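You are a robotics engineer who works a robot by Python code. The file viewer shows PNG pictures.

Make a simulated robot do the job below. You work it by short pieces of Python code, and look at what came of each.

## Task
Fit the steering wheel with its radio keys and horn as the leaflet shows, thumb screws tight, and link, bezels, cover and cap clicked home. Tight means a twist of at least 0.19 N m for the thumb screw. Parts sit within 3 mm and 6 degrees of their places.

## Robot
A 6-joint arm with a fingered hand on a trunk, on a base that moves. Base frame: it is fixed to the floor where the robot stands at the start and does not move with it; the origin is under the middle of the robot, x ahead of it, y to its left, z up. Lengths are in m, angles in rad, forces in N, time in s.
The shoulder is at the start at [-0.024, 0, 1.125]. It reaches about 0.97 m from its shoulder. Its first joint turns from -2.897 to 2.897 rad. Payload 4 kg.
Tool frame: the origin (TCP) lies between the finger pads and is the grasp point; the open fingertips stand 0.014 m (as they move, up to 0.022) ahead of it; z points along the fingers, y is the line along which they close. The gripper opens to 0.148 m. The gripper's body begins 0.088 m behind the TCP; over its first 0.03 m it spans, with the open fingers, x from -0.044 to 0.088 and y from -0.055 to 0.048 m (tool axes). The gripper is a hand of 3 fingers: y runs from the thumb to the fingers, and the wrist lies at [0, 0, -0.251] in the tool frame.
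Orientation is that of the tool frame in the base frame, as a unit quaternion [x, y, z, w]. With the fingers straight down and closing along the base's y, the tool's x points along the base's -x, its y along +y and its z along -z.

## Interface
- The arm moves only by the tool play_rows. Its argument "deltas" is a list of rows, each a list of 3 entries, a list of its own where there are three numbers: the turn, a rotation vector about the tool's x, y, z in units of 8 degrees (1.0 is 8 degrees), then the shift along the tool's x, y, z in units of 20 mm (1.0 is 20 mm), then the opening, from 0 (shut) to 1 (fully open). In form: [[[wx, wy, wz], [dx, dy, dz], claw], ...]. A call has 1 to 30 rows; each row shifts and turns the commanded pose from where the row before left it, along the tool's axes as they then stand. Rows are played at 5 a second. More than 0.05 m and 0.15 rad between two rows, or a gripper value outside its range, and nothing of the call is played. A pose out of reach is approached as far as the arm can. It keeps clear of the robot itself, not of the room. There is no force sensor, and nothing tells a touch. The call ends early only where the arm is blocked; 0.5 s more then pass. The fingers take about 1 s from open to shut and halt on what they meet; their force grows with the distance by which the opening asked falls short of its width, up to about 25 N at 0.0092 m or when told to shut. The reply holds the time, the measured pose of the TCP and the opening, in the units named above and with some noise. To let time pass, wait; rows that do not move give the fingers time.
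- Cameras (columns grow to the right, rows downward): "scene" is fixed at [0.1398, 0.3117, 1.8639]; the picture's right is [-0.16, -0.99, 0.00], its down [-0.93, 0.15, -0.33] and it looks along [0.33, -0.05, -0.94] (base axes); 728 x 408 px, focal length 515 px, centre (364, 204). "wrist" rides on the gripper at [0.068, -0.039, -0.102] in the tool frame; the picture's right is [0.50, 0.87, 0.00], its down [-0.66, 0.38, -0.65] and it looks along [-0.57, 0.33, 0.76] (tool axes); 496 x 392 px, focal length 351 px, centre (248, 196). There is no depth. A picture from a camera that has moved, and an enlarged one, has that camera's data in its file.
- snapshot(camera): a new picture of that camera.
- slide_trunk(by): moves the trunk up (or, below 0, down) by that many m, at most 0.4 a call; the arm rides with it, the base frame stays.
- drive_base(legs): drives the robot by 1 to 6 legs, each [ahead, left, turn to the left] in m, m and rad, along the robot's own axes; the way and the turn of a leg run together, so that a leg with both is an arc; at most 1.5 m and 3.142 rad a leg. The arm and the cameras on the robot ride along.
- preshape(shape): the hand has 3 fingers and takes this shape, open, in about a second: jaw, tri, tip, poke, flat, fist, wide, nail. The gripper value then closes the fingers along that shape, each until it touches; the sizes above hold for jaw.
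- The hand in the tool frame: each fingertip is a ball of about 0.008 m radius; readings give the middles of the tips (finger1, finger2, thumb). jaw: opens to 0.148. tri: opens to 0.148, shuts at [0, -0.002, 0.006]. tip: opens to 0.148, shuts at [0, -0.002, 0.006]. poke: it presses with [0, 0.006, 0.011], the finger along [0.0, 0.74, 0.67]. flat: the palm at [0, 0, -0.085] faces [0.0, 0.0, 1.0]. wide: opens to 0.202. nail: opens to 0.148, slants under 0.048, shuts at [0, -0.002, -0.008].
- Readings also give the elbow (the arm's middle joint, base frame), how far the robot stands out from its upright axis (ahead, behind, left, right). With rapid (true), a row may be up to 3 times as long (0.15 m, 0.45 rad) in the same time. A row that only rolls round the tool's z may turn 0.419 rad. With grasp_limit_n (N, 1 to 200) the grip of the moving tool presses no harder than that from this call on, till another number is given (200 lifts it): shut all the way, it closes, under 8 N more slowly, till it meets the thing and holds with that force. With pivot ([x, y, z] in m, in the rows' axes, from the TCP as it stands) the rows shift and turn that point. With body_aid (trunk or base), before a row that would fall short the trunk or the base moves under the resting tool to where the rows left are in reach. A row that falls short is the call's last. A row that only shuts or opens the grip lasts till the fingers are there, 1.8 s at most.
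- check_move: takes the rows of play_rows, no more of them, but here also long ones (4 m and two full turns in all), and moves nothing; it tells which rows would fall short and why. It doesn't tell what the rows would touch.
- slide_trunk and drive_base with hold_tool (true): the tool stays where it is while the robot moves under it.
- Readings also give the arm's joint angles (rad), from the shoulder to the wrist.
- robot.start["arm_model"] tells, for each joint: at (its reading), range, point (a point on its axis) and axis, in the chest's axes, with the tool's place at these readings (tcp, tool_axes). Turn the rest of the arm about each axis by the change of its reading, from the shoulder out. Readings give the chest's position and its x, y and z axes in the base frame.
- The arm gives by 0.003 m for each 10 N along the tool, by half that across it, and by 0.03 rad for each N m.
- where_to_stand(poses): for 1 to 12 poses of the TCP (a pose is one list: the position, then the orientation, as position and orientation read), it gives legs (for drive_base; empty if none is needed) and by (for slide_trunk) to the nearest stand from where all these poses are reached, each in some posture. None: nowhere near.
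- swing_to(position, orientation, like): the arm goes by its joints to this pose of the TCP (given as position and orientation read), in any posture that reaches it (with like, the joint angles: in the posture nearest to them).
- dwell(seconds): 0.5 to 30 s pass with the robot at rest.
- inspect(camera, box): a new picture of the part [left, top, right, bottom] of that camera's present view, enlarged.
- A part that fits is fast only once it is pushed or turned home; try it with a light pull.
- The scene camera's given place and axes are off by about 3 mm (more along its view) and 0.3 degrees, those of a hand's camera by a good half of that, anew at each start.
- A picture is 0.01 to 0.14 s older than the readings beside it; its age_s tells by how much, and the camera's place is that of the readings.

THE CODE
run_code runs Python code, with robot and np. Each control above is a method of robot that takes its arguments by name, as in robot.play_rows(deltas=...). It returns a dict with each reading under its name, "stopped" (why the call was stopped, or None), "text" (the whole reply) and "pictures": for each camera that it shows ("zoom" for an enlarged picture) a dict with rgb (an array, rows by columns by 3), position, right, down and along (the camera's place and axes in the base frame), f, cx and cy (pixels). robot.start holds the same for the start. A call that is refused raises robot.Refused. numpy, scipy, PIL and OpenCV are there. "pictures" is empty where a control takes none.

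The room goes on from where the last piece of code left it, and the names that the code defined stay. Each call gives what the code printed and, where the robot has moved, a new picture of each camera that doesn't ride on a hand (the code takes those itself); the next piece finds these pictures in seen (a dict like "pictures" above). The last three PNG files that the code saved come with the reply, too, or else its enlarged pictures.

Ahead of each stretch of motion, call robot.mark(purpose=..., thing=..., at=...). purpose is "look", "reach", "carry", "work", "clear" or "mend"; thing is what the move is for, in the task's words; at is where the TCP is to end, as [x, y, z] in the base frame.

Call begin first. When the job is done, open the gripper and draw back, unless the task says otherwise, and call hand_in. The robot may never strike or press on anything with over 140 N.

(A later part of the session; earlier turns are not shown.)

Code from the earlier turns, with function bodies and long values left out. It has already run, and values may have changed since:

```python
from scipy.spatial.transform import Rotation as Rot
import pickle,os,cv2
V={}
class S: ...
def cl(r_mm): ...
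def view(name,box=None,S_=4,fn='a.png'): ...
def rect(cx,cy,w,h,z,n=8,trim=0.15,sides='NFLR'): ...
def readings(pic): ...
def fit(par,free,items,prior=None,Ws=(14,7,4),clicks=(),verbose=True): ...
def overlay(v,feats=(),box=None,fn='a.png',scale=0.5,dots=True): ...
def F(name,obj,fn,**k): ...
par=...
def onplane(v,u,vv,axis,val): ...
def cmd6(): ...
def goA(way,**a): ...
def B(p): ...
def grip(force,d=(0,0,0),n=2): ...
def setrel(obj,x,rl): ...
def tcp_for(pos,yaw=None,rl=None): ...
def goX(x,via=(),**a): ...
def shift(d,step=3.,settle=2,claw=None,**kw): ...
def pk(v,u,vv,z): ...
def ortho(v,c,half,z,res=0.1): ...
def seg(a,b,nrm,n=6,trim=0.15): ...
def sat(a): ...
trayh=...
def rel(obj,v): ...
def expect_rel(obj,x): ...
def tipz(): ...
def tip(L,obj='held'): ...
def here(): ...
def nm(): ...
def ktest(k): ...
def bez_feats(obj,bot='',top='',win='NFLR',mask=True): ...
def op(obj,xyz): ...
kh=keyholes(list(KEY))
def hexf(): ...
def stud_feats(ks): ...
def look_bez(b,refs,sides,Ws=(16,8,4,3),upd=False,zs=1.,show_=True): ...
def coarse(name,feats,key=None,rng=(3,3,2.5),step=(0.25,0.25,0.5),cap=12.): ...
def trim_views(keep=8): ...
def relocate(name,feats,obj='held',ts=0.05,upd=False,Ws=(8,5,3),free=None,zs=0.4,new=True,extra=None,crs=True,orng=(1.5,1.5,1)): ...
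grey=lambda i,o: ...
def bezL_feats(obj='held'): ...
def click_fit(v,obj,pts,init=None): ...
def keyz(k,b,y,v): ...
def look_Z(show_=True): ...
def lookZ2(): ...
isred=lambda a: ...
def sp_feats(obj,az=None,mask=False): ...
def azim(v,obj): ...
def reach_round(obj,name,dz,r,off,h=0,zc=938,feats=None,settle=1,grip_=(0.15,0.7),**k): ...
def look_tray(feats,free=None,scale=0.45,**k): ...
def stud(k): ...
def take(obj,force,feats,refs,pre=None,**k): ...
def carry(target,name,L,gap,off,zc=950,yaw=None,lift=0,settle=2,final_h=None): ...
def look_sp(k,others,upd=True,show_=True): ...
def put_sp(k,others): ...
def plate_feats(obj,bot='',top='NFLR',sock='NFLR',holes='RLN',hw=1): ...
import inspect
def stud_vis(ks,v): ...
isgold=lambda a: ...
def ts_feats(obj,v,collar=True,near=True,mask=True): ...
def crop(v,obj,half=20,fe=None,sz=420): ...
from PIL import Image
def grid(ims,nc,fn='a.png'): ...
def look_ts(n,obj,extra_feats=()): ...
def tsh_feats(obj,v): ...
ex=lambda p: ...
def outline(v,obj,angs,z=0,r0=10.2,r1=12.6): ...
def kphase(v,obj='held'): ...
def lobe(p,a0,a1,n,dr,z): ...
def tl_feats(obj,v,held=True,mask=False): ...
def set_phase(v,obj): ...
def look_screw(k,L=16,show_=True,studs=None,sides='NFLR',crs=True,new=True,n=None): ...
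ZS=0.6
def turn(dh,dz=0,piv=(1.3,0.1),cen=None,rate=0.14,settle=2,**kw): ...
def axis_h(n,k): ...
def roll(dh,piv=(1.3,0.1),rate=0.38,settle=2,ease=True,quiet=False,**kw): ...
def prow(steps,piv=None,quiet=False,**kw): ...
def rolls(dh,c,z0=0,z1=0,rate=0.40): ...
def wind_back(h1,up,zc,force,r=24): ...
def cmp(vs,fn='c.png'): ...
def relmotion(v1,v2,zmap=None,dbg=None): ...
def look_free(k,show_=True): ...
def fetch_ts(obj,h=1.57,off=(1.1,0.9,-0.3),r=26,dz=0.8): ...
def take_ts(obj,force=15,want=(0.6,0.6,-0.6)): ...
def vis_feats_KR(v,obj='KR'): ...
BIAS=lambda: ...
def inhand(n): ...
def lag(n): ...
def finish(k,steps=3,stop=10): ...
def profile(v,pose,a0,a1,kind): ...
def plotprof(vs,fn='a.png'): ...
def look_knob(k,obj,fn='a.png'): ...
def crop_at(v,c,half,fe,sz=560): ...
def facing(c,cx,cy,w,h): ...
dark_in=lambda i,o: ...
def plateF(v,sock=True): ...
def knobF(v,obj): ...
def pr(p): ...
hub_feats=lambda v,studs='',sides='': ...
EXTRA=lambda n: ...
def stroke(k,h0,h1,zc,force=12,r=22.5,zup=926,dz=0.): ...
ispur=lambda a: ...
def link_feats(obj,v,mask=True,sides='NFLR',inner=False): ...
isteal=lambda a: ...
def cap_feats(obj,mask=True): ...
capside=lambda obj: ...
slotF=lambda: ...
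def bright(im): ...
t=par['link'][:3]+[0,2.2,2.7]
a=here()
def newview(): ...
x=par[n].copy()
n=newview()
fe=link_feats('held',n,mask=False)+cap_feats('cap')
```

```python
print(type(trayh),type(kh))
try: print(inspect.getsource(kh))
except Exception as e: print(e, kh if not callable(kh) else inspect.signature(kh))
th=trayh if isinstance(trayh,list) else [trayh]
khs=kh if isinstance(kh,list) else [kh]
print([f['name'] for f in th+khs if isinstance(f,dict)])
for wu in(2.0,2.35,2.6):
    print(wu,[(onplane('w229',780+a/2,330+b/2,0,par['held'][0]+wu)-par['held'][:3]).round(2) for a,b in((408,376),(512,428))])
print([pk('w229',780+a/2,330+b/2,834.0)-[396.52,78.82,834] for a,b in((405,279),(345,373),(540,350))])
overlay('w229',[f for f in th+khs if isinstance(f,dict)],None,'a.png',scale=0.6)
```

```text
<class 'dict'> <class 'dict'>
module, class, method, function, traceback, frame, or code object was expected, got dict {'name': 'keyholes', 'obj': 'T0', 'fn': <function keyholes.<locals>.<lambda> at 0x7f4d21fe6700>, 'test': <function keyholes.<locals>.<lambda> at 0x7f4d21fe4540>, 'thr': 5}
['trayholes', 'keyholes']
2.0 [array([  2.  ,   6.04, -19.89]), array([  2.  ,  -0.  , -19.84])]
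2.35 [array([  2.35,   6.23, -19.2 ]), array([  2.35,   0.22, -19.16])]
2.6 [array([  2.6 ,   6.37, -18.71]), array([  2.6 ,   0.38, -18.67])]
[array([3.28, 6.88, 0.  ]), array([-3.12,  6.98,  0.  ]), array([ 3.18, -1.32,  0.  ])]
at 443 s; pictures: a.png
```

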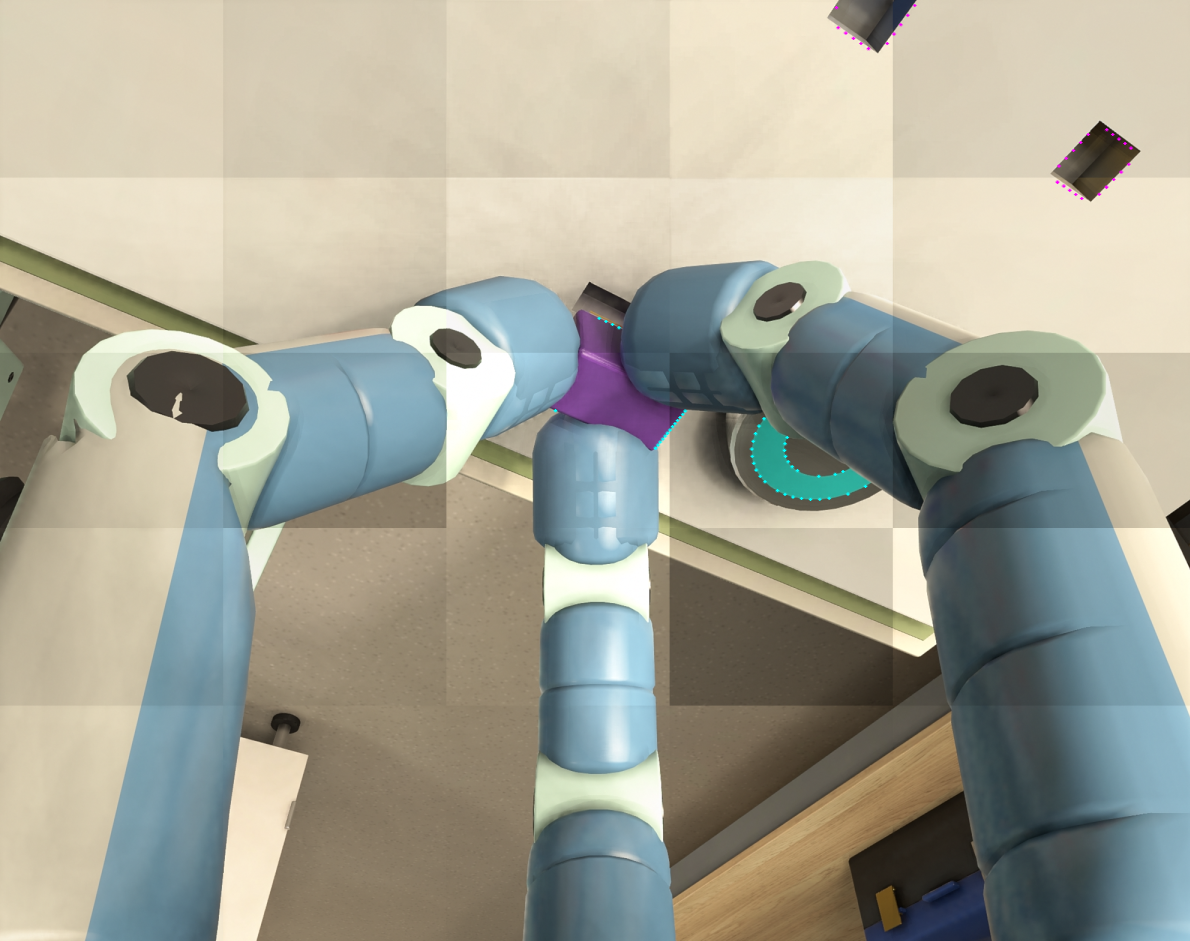

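```python
def link_held(obj,v):
    t=lambda i,o:ispur(i)&~ispur(o);hu=lambda p:(p['nd'][0]-p['nd'][3])/2;hv=lambda p:(p['nd'][1]-p['nd'][3])/2;e=lambda p:p['nd'][3]/2
    return [F('lN',obj,lambda p:seg([-hu(p),9,-e(p)],[-hu(p),2,-e(p)],[-1,0,0],12,0),thr=1.2,test=t,mask=False),
      F('lR',obj,lambda p:seg([-5,-hv(p),-e(p)],[4.5,-hv(p),-e(p)],[0,-1,0],14,0),thr=1.2,test=t,mask=False),
      F('lFb',obj,lambda p:seg([hu(p),9,-p['nd'][2]+e(p)],[hu(p),2.5,-p['nd'][2]+e(p)],[1,0,0],12,0),thr=1.2,test=t,mask=False)]
par['H8']=np.array([396.2,78.9,845.82,0,0,-0.008]);par['H9']=par['held'].copy()
vs=['w227','w228','w229'];items=[(v,f) for v in vs for f in cap_feats('cap')+[kh]]+[('w227',f) for f in link_feats('link','w227')]+[('w228',f) for f in link_held('H8','w228')]+[('w229',f) for f in link_held('H9','w229')]
def pr(p):
    o=[(p['H8']-[396.52,78.82,845.82,0,0,-0.008])/[0.6,0.6,0.1,0.004,0.004,0.03]]
    a,b=rel('H8','w228'),rel('H9','w229');o+=[(a[0]-b[0])/0.15,Rot.from_matrix(a[1].T@b[1]).as_rotvec()/0.008]
    for v in vs:
        for x in V[v]['rd']: o.append((p[v]-x)/[1.2,1.2,1.2,.003,.003,.003])
    return o
sd_=fit(par,{**{v:None for v in vs},'H8':None,'H9':None},items,pr,Ws=(10,6,4,3))
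for k in vs+['H8','H9']: print(k,par[k].round(3),sd_[k])
S.rel=rel('H9','w229');print(S.rel[0],Rot.from_matrix(S.rel[1]).as_rotvec());S.zrel=(S.rel[0][2],tipz());par['held']=par['H9'].copy();REL0=S.rel
print([(onplane('w229',780+a/2,330+b/2,0,par['held'][0]+2)-par['held'][:3]).round(2) for a,b in((408,376),(512,428))])
slot=op('plateW',[3.05,0,par['sk'][3]]);print(slot)
S.off=np.r_[-1.6,1.3,1.0,0,0,0.002];a=here()
x=tcp_for(slot+[0,0,20+4.5],yaw=par['plateW'][5]);print(x)
robot.mark(purpose='carry',thing='link',at=B(x[:3]))
goX(x,via=[[a[0],a[1],962],[x[0],x[1],965]],vmax=0.042,v0=0.006,v1=0.003,settle=2,blend=0.03)
n=newview();setrel('held',par[n],S.rel)
hubK=lambda n:plateF(n)+knobF(n,'KR')+knobF(n,'KL')+knobF(n,'KN')
def look_link(n):
    fx=hubK(n);coarse(n,fx);setrel('held',par[n],S.rel);fe=link_held('held',n)+fx;a,b=V[n]['rd'];r0=S.rel
    def pr(p):
        r=rel('held',n);return [(p[n]-a)/[1.5,1.5,1.5,.003,.003,.003],(p[n]-b)/[1.5,1.5,1.5,.003,.003,.003],(r[0]-r0[0])/[0.7,0.7,0.25],Rot.from_matrix(r0[1].T@r[1]).as_rotvec()/0.012]
    sd_=fit(par,{n:None,'held':None},[(n,f) for f in fe],pr,Ws=(8,6,4,3));S.lastview=n;S.rel=rel('held',n)
    print(n,par[n].round(2),'off',((par[n]-V[n]['c6'])*[1,1,1,1e3,1e3,1e3]).round(1),'sd',np.round(sd_[n][:3],2),'rel',S.rel[0].round(2),'rot',(par['held'][3:]*1e3).round(),'tip-slot',(tip(20)-slot).round(2))
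    overlay(n,fe,None,'a.png',scale=0.5);overlay(n,link_held('held',n)+slotF(),(780,330,1280,830),'b.png',scale=2)
look_link(n)
```

```text
w227/cout 42/48 0.2; w227/cin 25/32 0.1; w227/keyholes 27/120 0.3; w228/cout 29/48 0.1; w228/cin 22/32 0.2; w228/keyholes 30/120 0.2; w229/cout 17/48 0.2; w229/cin 12/32 0.1; w229/keyholes 24/120 0.3; w227/ltop 20/28 0.7; w227/lbot 10/28 0.2; w227/lvert 3/16 1.8; w228/lN 2/12 0.4; w228/lR 10/14 0.2; w228/lFb 10/12 0.1; w229/lN 4/12 0.9; w229/lR 13/14 0.3; w229/lFb 12/12 0.2
w227 [395.093  80.37  848.731  -0.003   0.002  -1.579] [0.0863, 0.0906, 0.1499, 0.0017, 0.0016, 0.0011]
w228 [395.666  81.694 848.886  -0.004   0.001  -1.578] [0.0908, 0.0961, 0.1654, 0.0019, 0.0017, 0.0012]
w229 [396.182  81.579 864.138  -0.003   0.001  -1.578] [0.1236, 0.1256, 0.2038, 0.002, 0.0019, 0.0015]
H8 [396.092  78.767 845.83    0.     -0.     -0.001] [0.1541, 0.1133, 0.0988, 0.004, 0.004, 0.0152]
H9 [396.601  78.573 861.127   0.001  -0.001  -0.001] [0.2043, 0.1781, 0.3019, 0.0091, 0.0088, 0.0155]
[ 2.9934  0.4462 -3.02  ] [0.0044 0.0014 1.5773]
[array([  2.  ,   6.01, -19.83]), array([  2.  ,  -0.02, -19.77])]
[545.8881 439.1638 913.202 ]
[545.4719 442.1718 940.7117  -0.0037   0.002   -1.5789]
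t 446.0 cmd [0.5471 0.4409 0.9397] meas-cmd mm [-1.5  1.4  2.3] rot mrad [-0.1  0.4 -5.7] w 0.0131 tips [[12.0, 6.9, 5.1], [-10.5, 6.3, 5.1], [0.8, -11.4, 3.9]] j [-0.414, 0.482, 0.0, 1.763, -0.079, 0.782, 2.047]
w230/lN 2/12 0.7; w230/lFb 7/12 0.1; w230/ptop 7/90 1.0; w230/skbot 4/20 0.2; w230/kfarKR 7/70 0.2; w230/kbotKR 14/40 0.5; w230/kfarKL 42/70 0.5; w230/kbotKL 7/40 1.0; w230/kfarKN 30/70 0.4
w230 [545.55 441.7  941.19  -0.     0.    -1.59] off [-1.5  0.8  1.5 -0.1  0.3 -5.9] sd [0.09 0.07 0.14] rel [ 2.99  0.63 -3.04] rot [ 0.  0. -9.] tip-slot [ 0.24 -0.47  4.96]
at 446 s; pictures: scene, a.png, b.png
```

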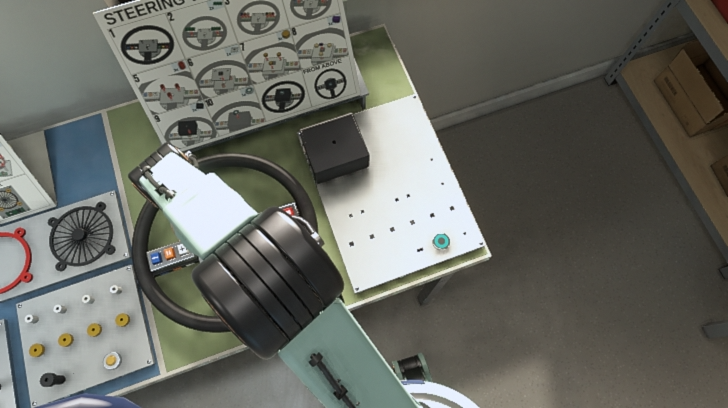

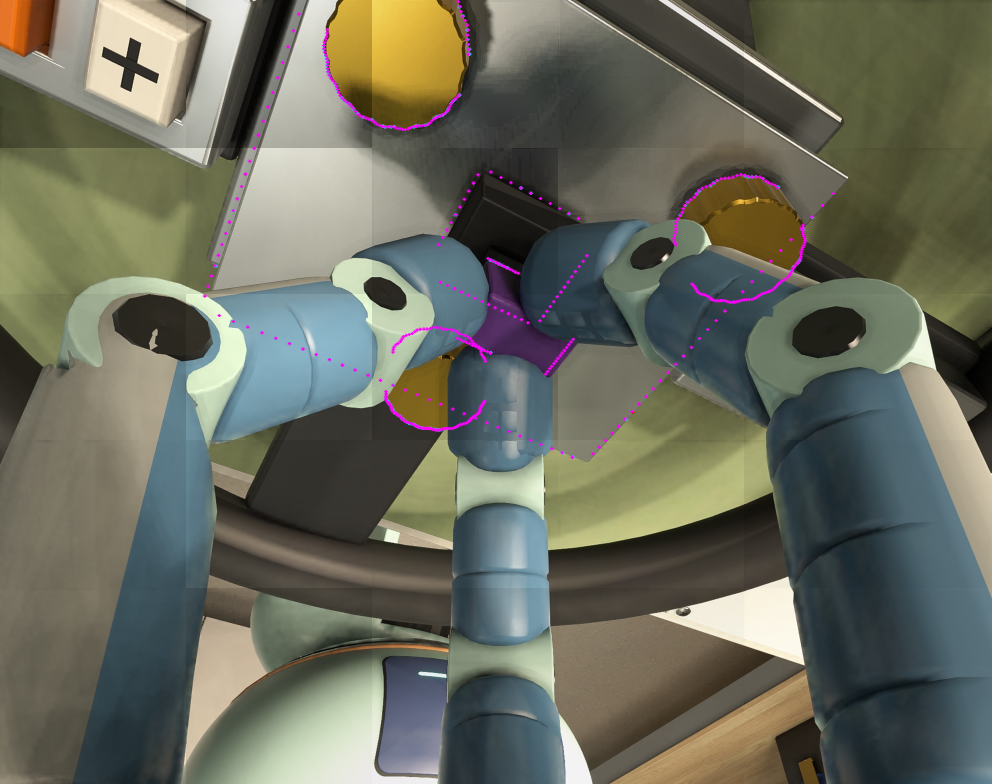

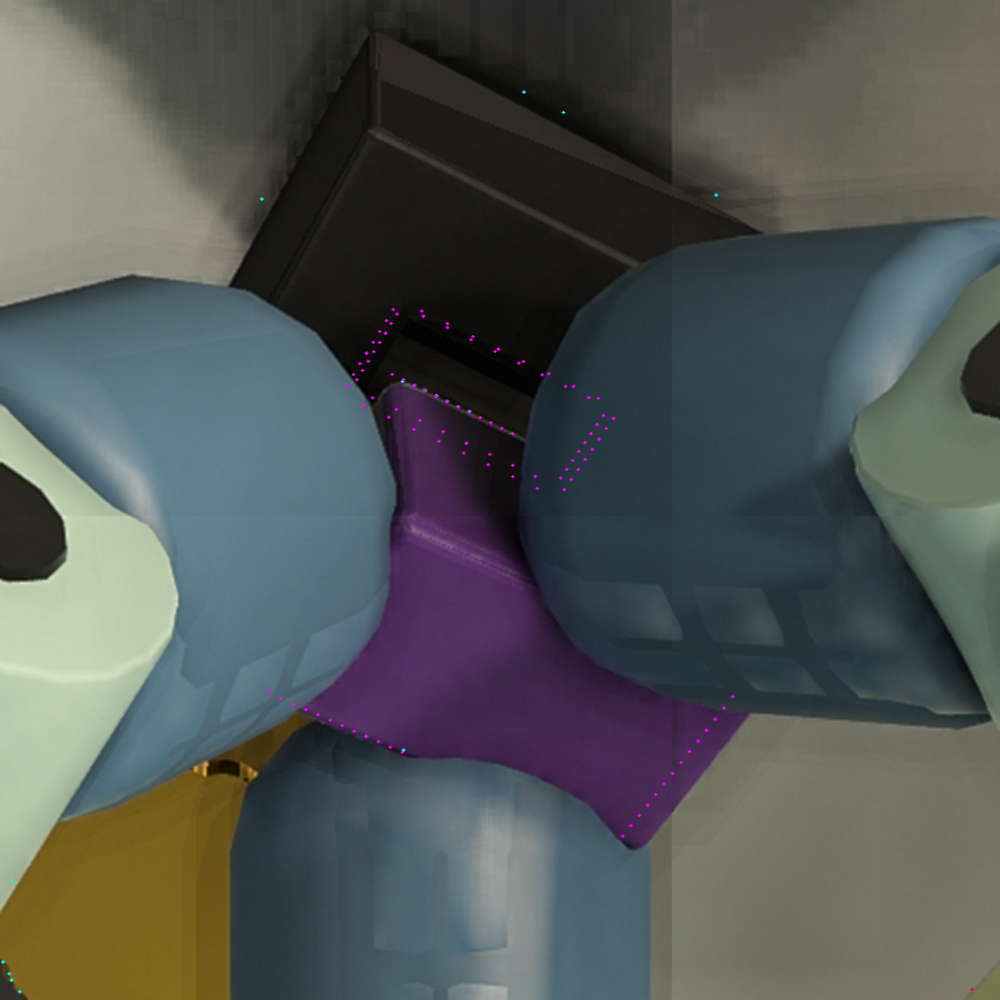

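```python
def look_link(n,rng=(1,2,0.01)):
    fx=hubK(n);coarse(n,fx);setrel('held',par[n],S.rel);fh=link_held('held',n);print('coarse',coarse(n,fh,'held',rng=rng));fe=fh+fx;a,b=V[n]['rd'];r0=rel('held',n)
    def pr(p):
        r=rel('held',n);return [(p[n]-a)/[1.5,1.5,1.5,.003,.003,.003],(p[n]-b)/[1.5,1.5,1.5,.003,.003,.003],(r[0]-r0[0])/[1,1,ZS],Rot.from_matrix(r0[1].T@r[1]).as_rotvec()/0.02]
    sd_=fit(par,{n:None,'held':None},[(n,f) for f in fe],pr,Ws=(8,6,4,3));S.lastview=n;S.rel=rel('held',n)
    print(n,par[n].round(2),'off',((par[n]-V[n]['c6'])*[1,1,1,1e3,1e3,1e3]).round(1),'sd',np.round(sd_[n][:3],2),'rel',S.rel[0].round(2),'rot',(par['held'][3:]*1e3).round(),np.round(sd_['held'],3),'tip-slot',(tip(20)-slot).round(2))
    overlay(n,fh+slotF(),(780,330,1280,830),'b.png',scale=2)
    overlay(n,slotF()+[F('bl','held',lambda p:rect(0,0,4,12,-19.8,10,0.0,'FL'))],(920,450,1080,610),'a.png',scale=6);Image.fromarray(bright(np.array(Image.open('a.png').convert('RGB')))).save('a.png')
ZS=0.3
look_link(n)
Image.fromarray(np.hstack([cv2.resize(bright(V[v]['rgb'][480:780,880:1180])//(1 if v==n else 1),None,fx=2.5,fy=2.5,interpolation=cv2.INTER_CUBIC) if v==n else cv2.resize(V[v]['rgb'][480:780,880:1180],None,fx=2.5,fy=2.5,interpolation=cv2.INTER_CUBIC) for v in('w229',n)])).save('c.png')
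```

```text
coarse [ 0.   -1.25 -0.01]
w230/lN 3/12 1.1; w230/lR 13/14 0.1; w230/lFb 5/12 0.1; w230/ptop 8/90 0.6; w230/skbot 6/20 0.2; w230/kfarKR 7/70 0.2; w230/kbotKR 15/40 0.6; w230/kfarKL 46/70 0.4; w230/kbotKL 9/40 0.6; w230/kfarKN 28/70 0.4
w230 [545.52 441.68 941.14  -0.     0.    -1.59] off [-1.5  0.8  1.4 -0.5  0.4 -5.4] sd [0.09 0.07 0.13] rel [ 4.25  0.65 -3.06] rot [-0.  1. -8.] [0.27  0.198 0.314 0.02  0.018 0.016] tip-slot [ 0.19 -1.76  4.9 ]
at 446 s; pictures: b.png, a.png, c.png
```

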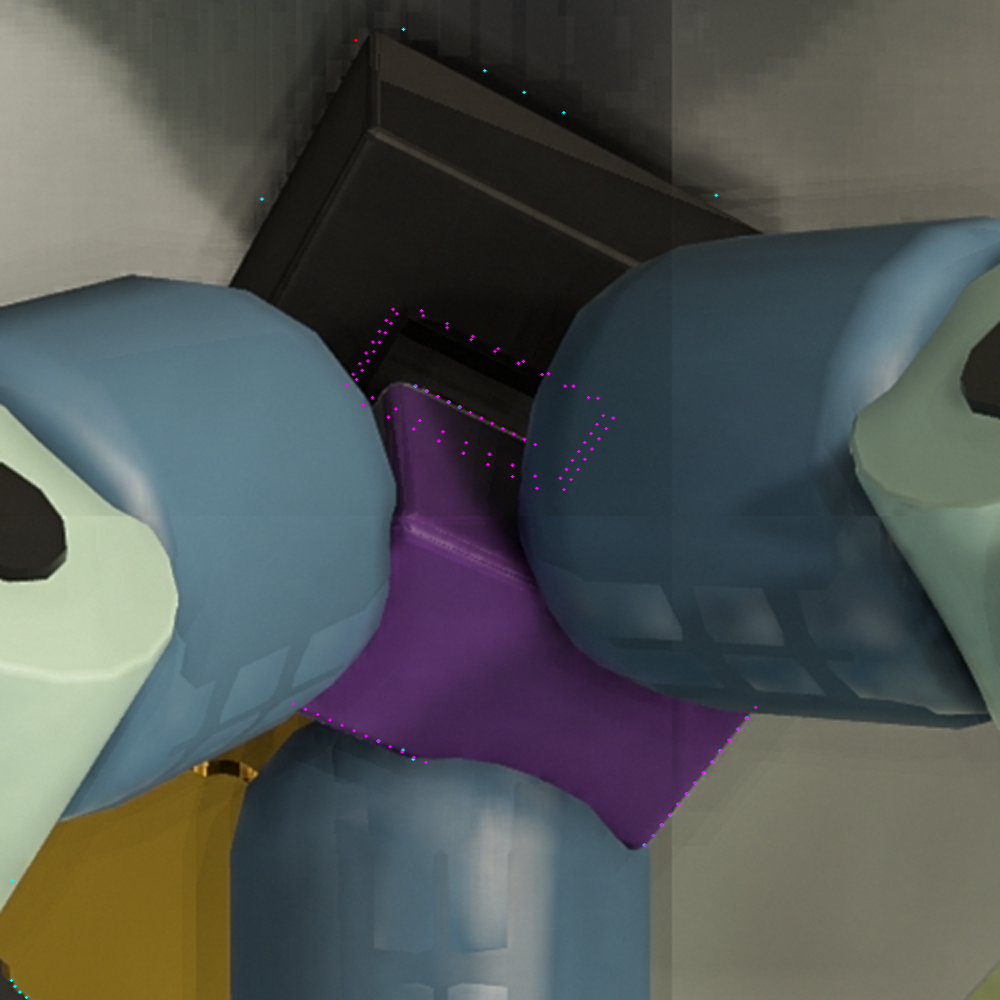

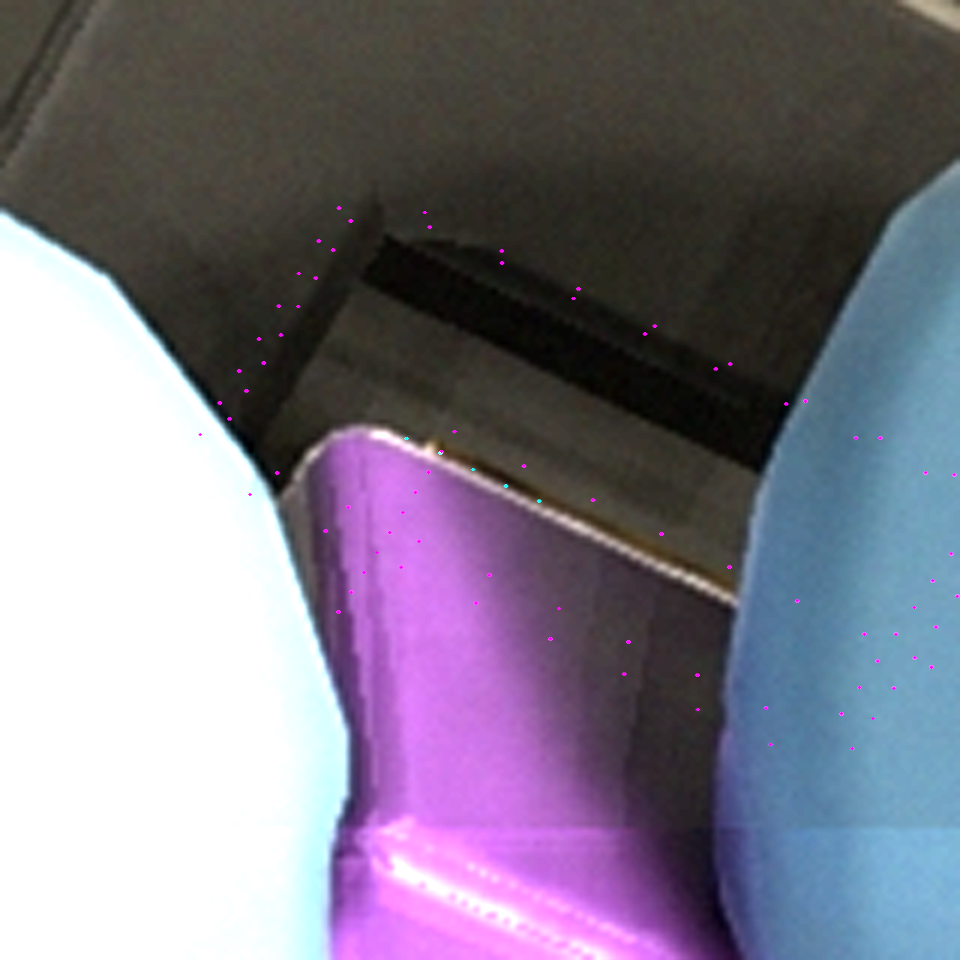

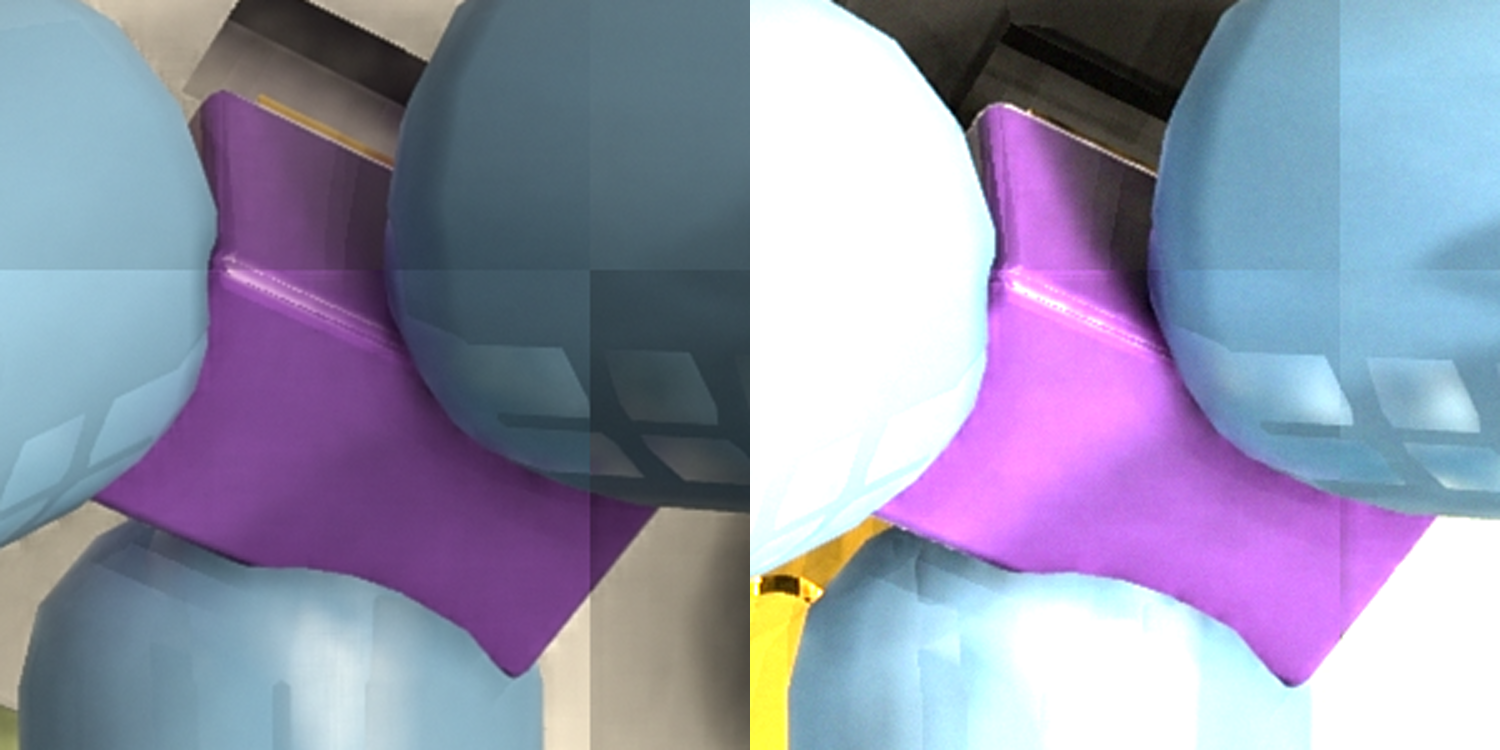

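```python
ims=[]
for v in('w209','w210','w212','w216','w197','w204',n):
    im=bright(ortho(v,[545.9,439.15],8,912.8,0.04)).copy()
    for t in range(-8,9):
        x=int(200+t*25);c=(255,0,255) if t%2==0 else (0,255,255)
        for y in range(0,400,25): cv2.circle(im,(x,y),1,c,-1)
    cv2.putText(im,v,(4,16),0,0.6,(255,255,0),1);ims.append(im)
im=bright(ortho(n,[545.9,439.15],8,tip(19.8)[2],0.04)).copy()
for t in range(-8,9):
    for y in range(0,400,25): cv2.circle(im,(int(200+t*25),y),1,(255,0,255),-1)
grid(ims+[im],4);print(pk(n,984.2,489.7,912.8)-slot,pk(n,991.7,524.5,tip(19.8)[2])-slot)
```

```text
[ 2.1119  5.5362 -0.402 ] [1.8119 4.4362 5.098 ]
at 446 s; pictures: a.png
```

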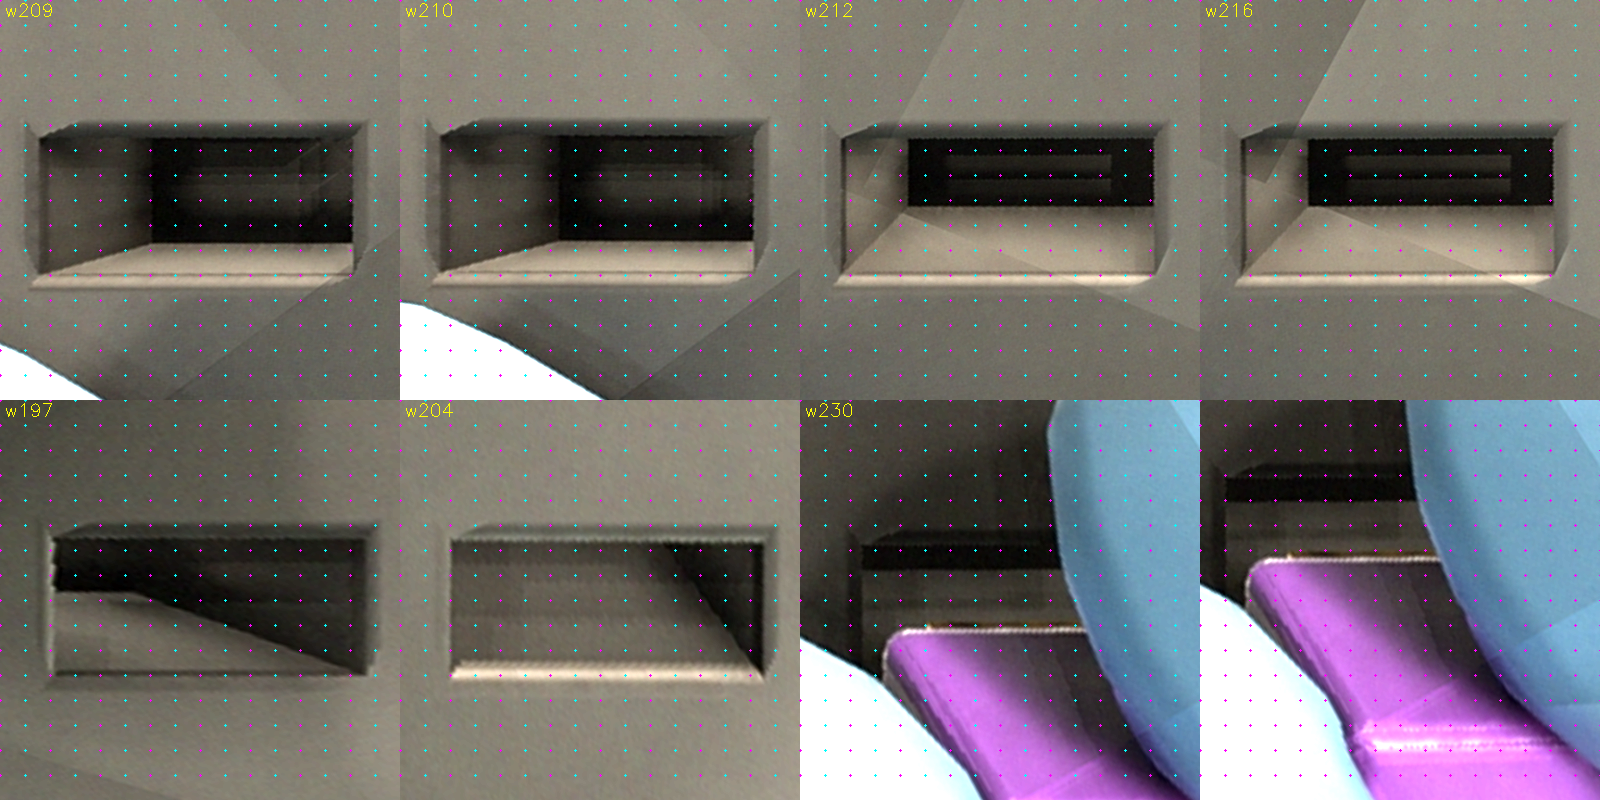

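```python
shift([[-0.25,1.15,-1.6],[0,0.05,-2.5]],step=3,settle=1)
n=newview();setrel('held',par[n],S.rel);look_link(n)
def slot_view(n):
    ims=[]
    for z in(913.05,tip(19.83)[2]):
        im=bright(ortho(n,slot[:2],8,z,0.025)).copy()
        for t in range(-8,9):
            for y in range(0,641,40): cv2.circle(im,(int(320+t*40),y),1,(255,0,255) if t else (0,255,255),-1)
        ims.append(im)
    grid(ims,2,'c.png')
slot_view(n)
```

```text
t 446.7 cmd [0.5468 0.4421 0.9356] meas-cmd mm [-1.1  2.5  2.7] rot mrad [-0.1  0.4 -5.7] w 0.0131 tips [[12.0, 6.9, 5.1], [-10.5, 6.3, 5.1], [0.8, -11.4, 3.9]] j [-0.415, 0.489, 0.0, 1.763, -0.08, 0.773, 2.051]
coarse [ 0.    0.   -0.01]
w231/lN 4/12 0.7; w231/lR 12/14 0.0; w231/lFb 5/12 0.1; w231/ptop 8/90 0.4; w231/skbot 9/20 0.1; w231/kfarKR 3/70 0.4; w231/kbotKR 22/40 0.7; w231/kfarKL 43/70 0.5; w231/kbotKL 8/40 0.4; w231/kfarKN 25/70 0.3
w231 [545.25 443.17 937.39  -0.     0.    -1.59] off [-1.6  1.1  1.8 -0.2  1.6 -5.7] sd [0.08 0.07 0.14] rel [ 4.26  0.63 -3.06] rot [ 1.  1. -8.] [0.268 0.197 0.317 0.02  0.018 0.016] tip-slot [-0.12 -0.26  1.14]
at 447 s; pictures: scene, b.png, a.png, c.png
```

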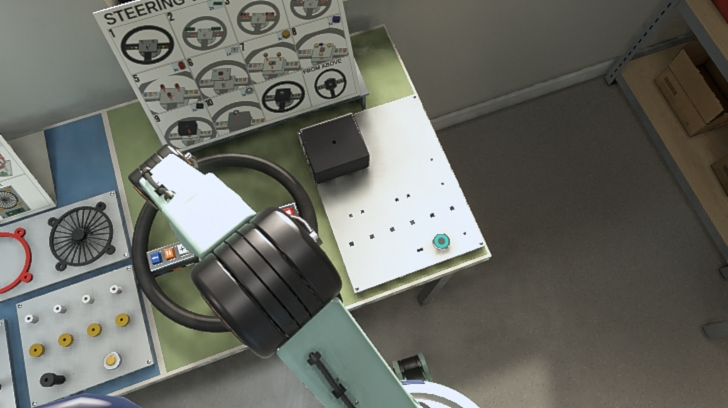

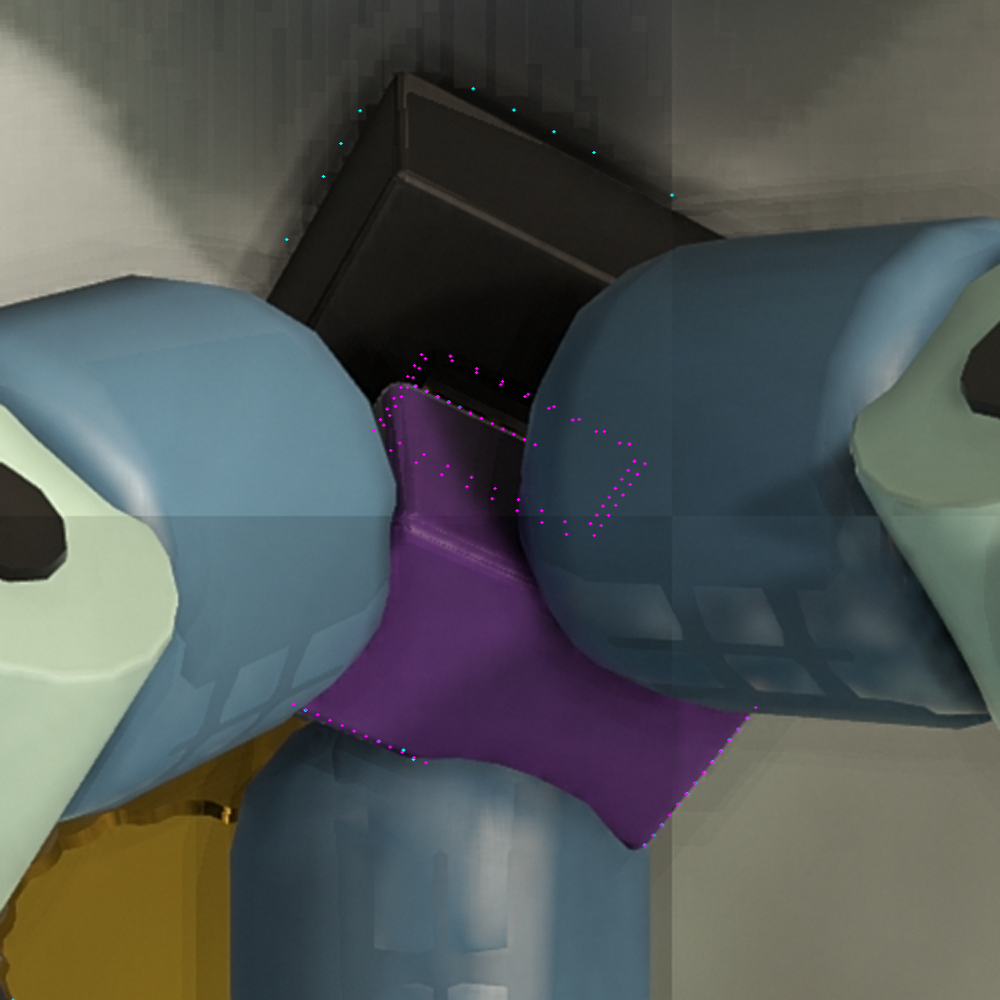

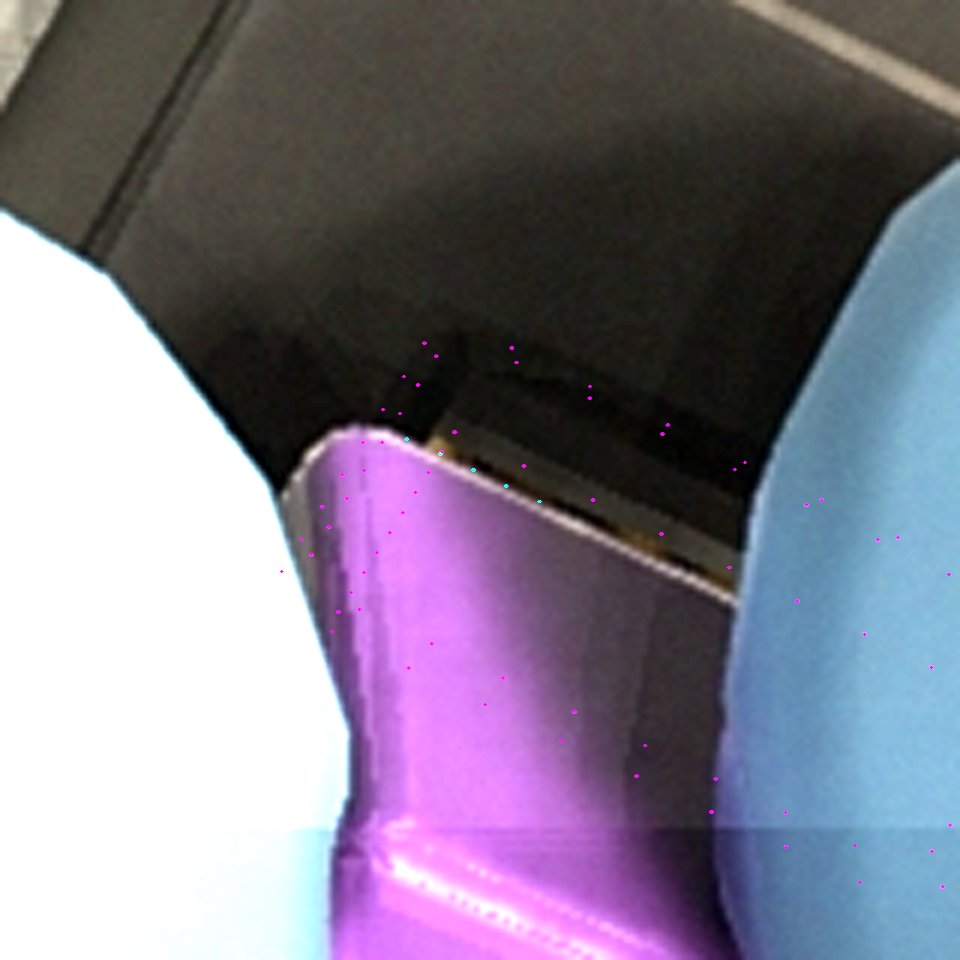

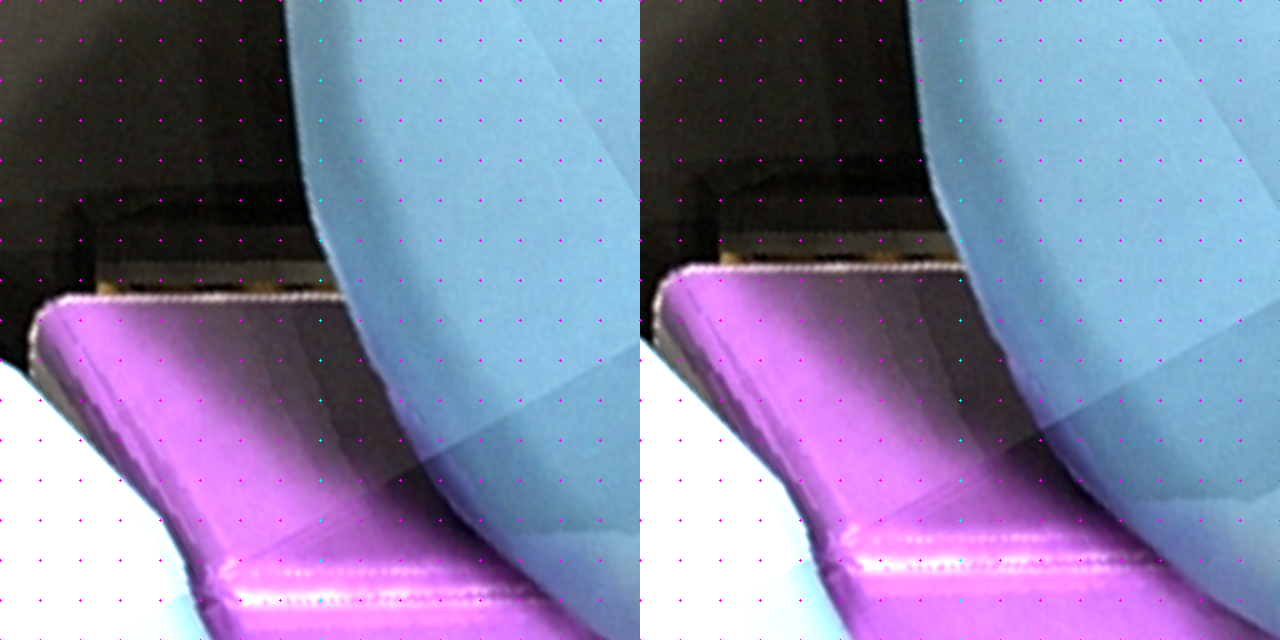

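```python
robot.mark(purpose='work',thing='link',at=B(par[n][:3]-[0,0,9.3]))
shift([[0.0,-0.55,-0.8],[0,0,-3.7]],step=1.3,settle=1)
n=newview();setrel('held',par[n],S.rel);look_link(n)
```

```text
t 447.8 cmd [0.5468 0.4415 0.9311] meas-cmd mm [-0.4  1.3  1.8] rot mrad [ 0.1  2.4 -3.7] w 0.0131 tips [[11.0, 6.4, 5.7], [-10.5, 6.3, 5.1], [0.8, -11.4, 3.9]] j [-0.415, 0.496, 0.0, 1.766, -0.08, 0.764, 2.051]
coarse [ 0.   -0.25 -0.01]
w232/lN 3/12 0.3; w232/lR 13/14 0.1; w232/lFb 5/12 0.1; w232/ptop 12/90 0.5; w232/skbot 5/20 0.5; w232/kfarKR 1/70 0.9; w232/kbotKR 18/40 0.4; w232/kfarKL 47/70 0.5; w232/kbotKL 10/40 0.5; w232/kfarKN 25/70 0.3
w232 [544.79 442.61 932.85  -0.     0.    -1.59] off [-2.   1.1  1.7 -1.   2.4 -4.8] sd [0.09 0.06 0.15] rel [ 4.62  0.61 -3.08] rot [ 0.  3. -7.] [0.266 0.194 0.32  0.02  0.018 0.016] tip-slot [-0.63 -1.19 -3.41]
at 448 s; pictures: scene, b.png, a.png
```

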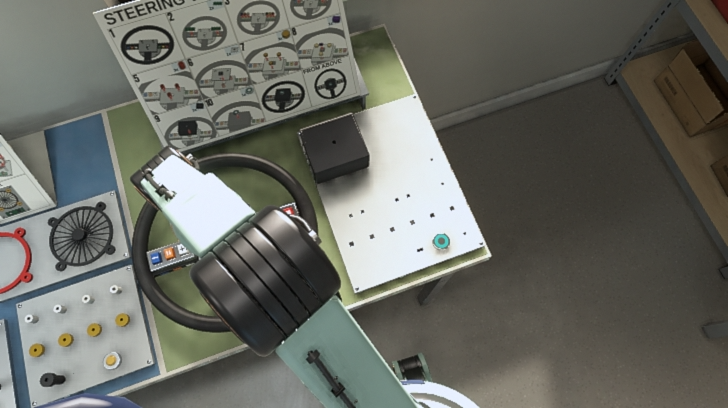

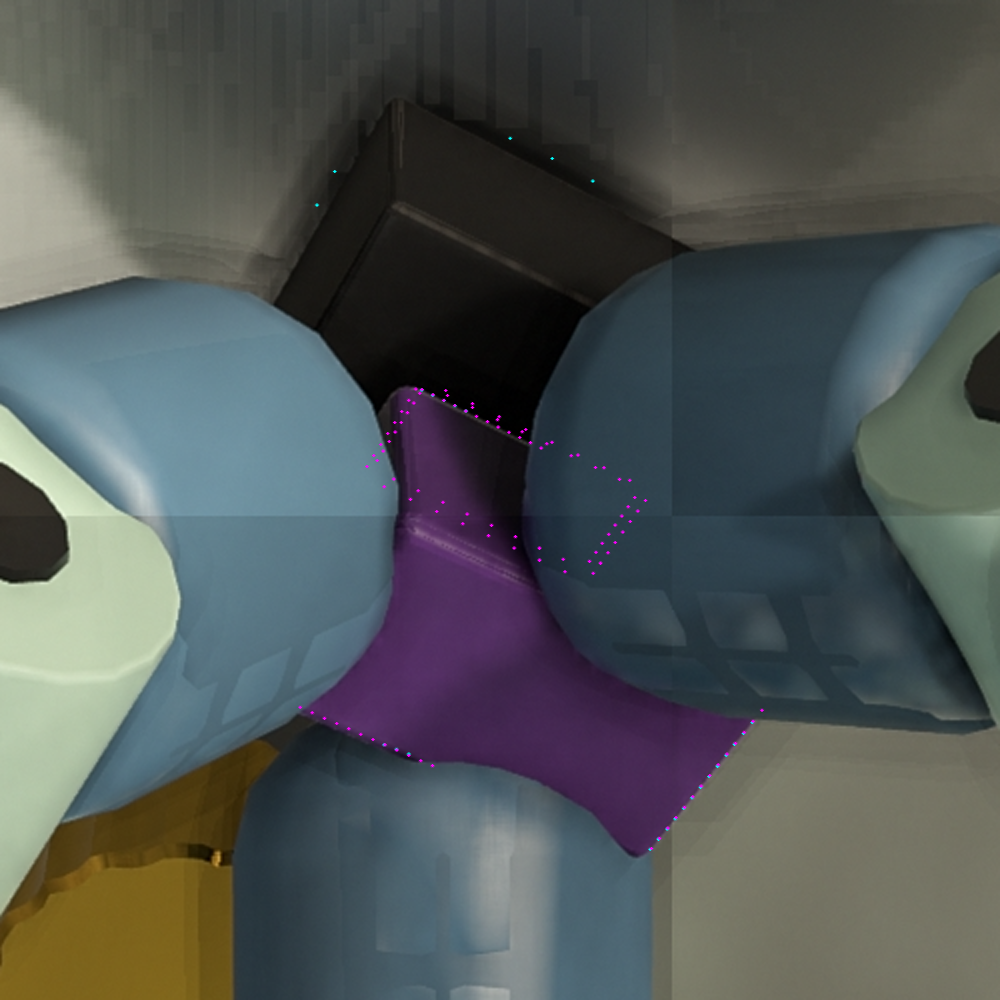

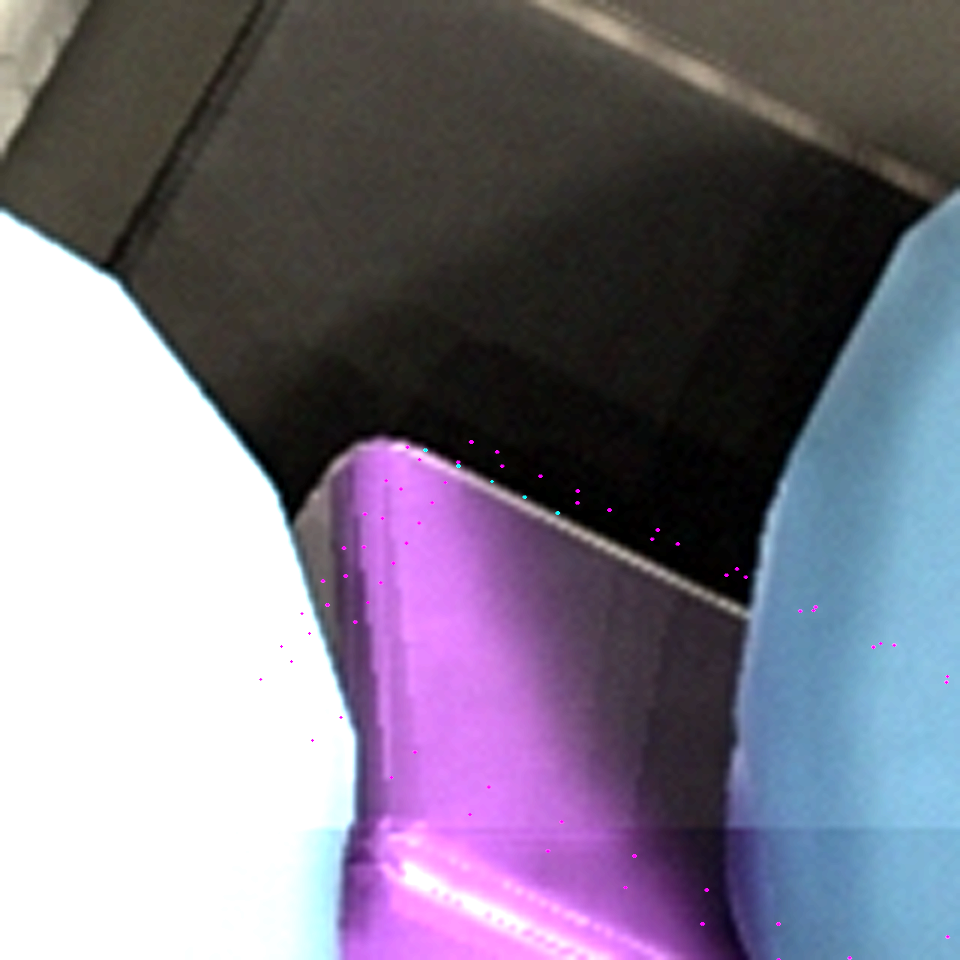

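```python
shift([[0.2,0.5,-2.4],[0,0,-6.2]],step=1.6,settle=2)
n=newview();setrel('held',par[n],S.rel);ZS=1.0;look_link(n,rng=(1,1.5,1.5));print('top',par['held'][2],'seated would be',slot[2]+par['nd'][2])
```

```text
t 449.7 cmd [0.547  0.442  0.9225] meas-cmd mm [-0.4  2.7  3.7] rot mrad [ 1.7 -1.8 -3.7] w 0.01 tips [[9.4, -0.3, 3.3], [-10.6, 0.9, 3.8], [0.5, -5.9, 1.9]] j [-0.415, 0.51, 0.0, 1.765, -0.08, 0.747, 2.053]
coarse [-0.5 -1.5  1.5]
w233/lR 14/14 0.1; w233/ptop 8/90 0.7; w233/kbotKR 18/40 0.5; w233/kfarKL 47/70 0.6; w233/kbotKL 17/40 0.5; w233/kfarKN 24/70 0.3
w233 [545.97 444.62 925.59  -0.     0.    -1.59] off [-1.1  2.6  3.1  1.4 -1.8 -4.8] sd [0.08 0.05 0.13] rel [ 6.61  0.14 -1.33] rot [ 2. -1. -6.] [1.003 0.478 0.897 0.02  0.019 0.016] tip-slot [ 0.14 -1.13 -8.93]
top 924.2755791839472 seated would be 924.9411623222297
at 450 s; pictures: scene, b.png, a.png
```

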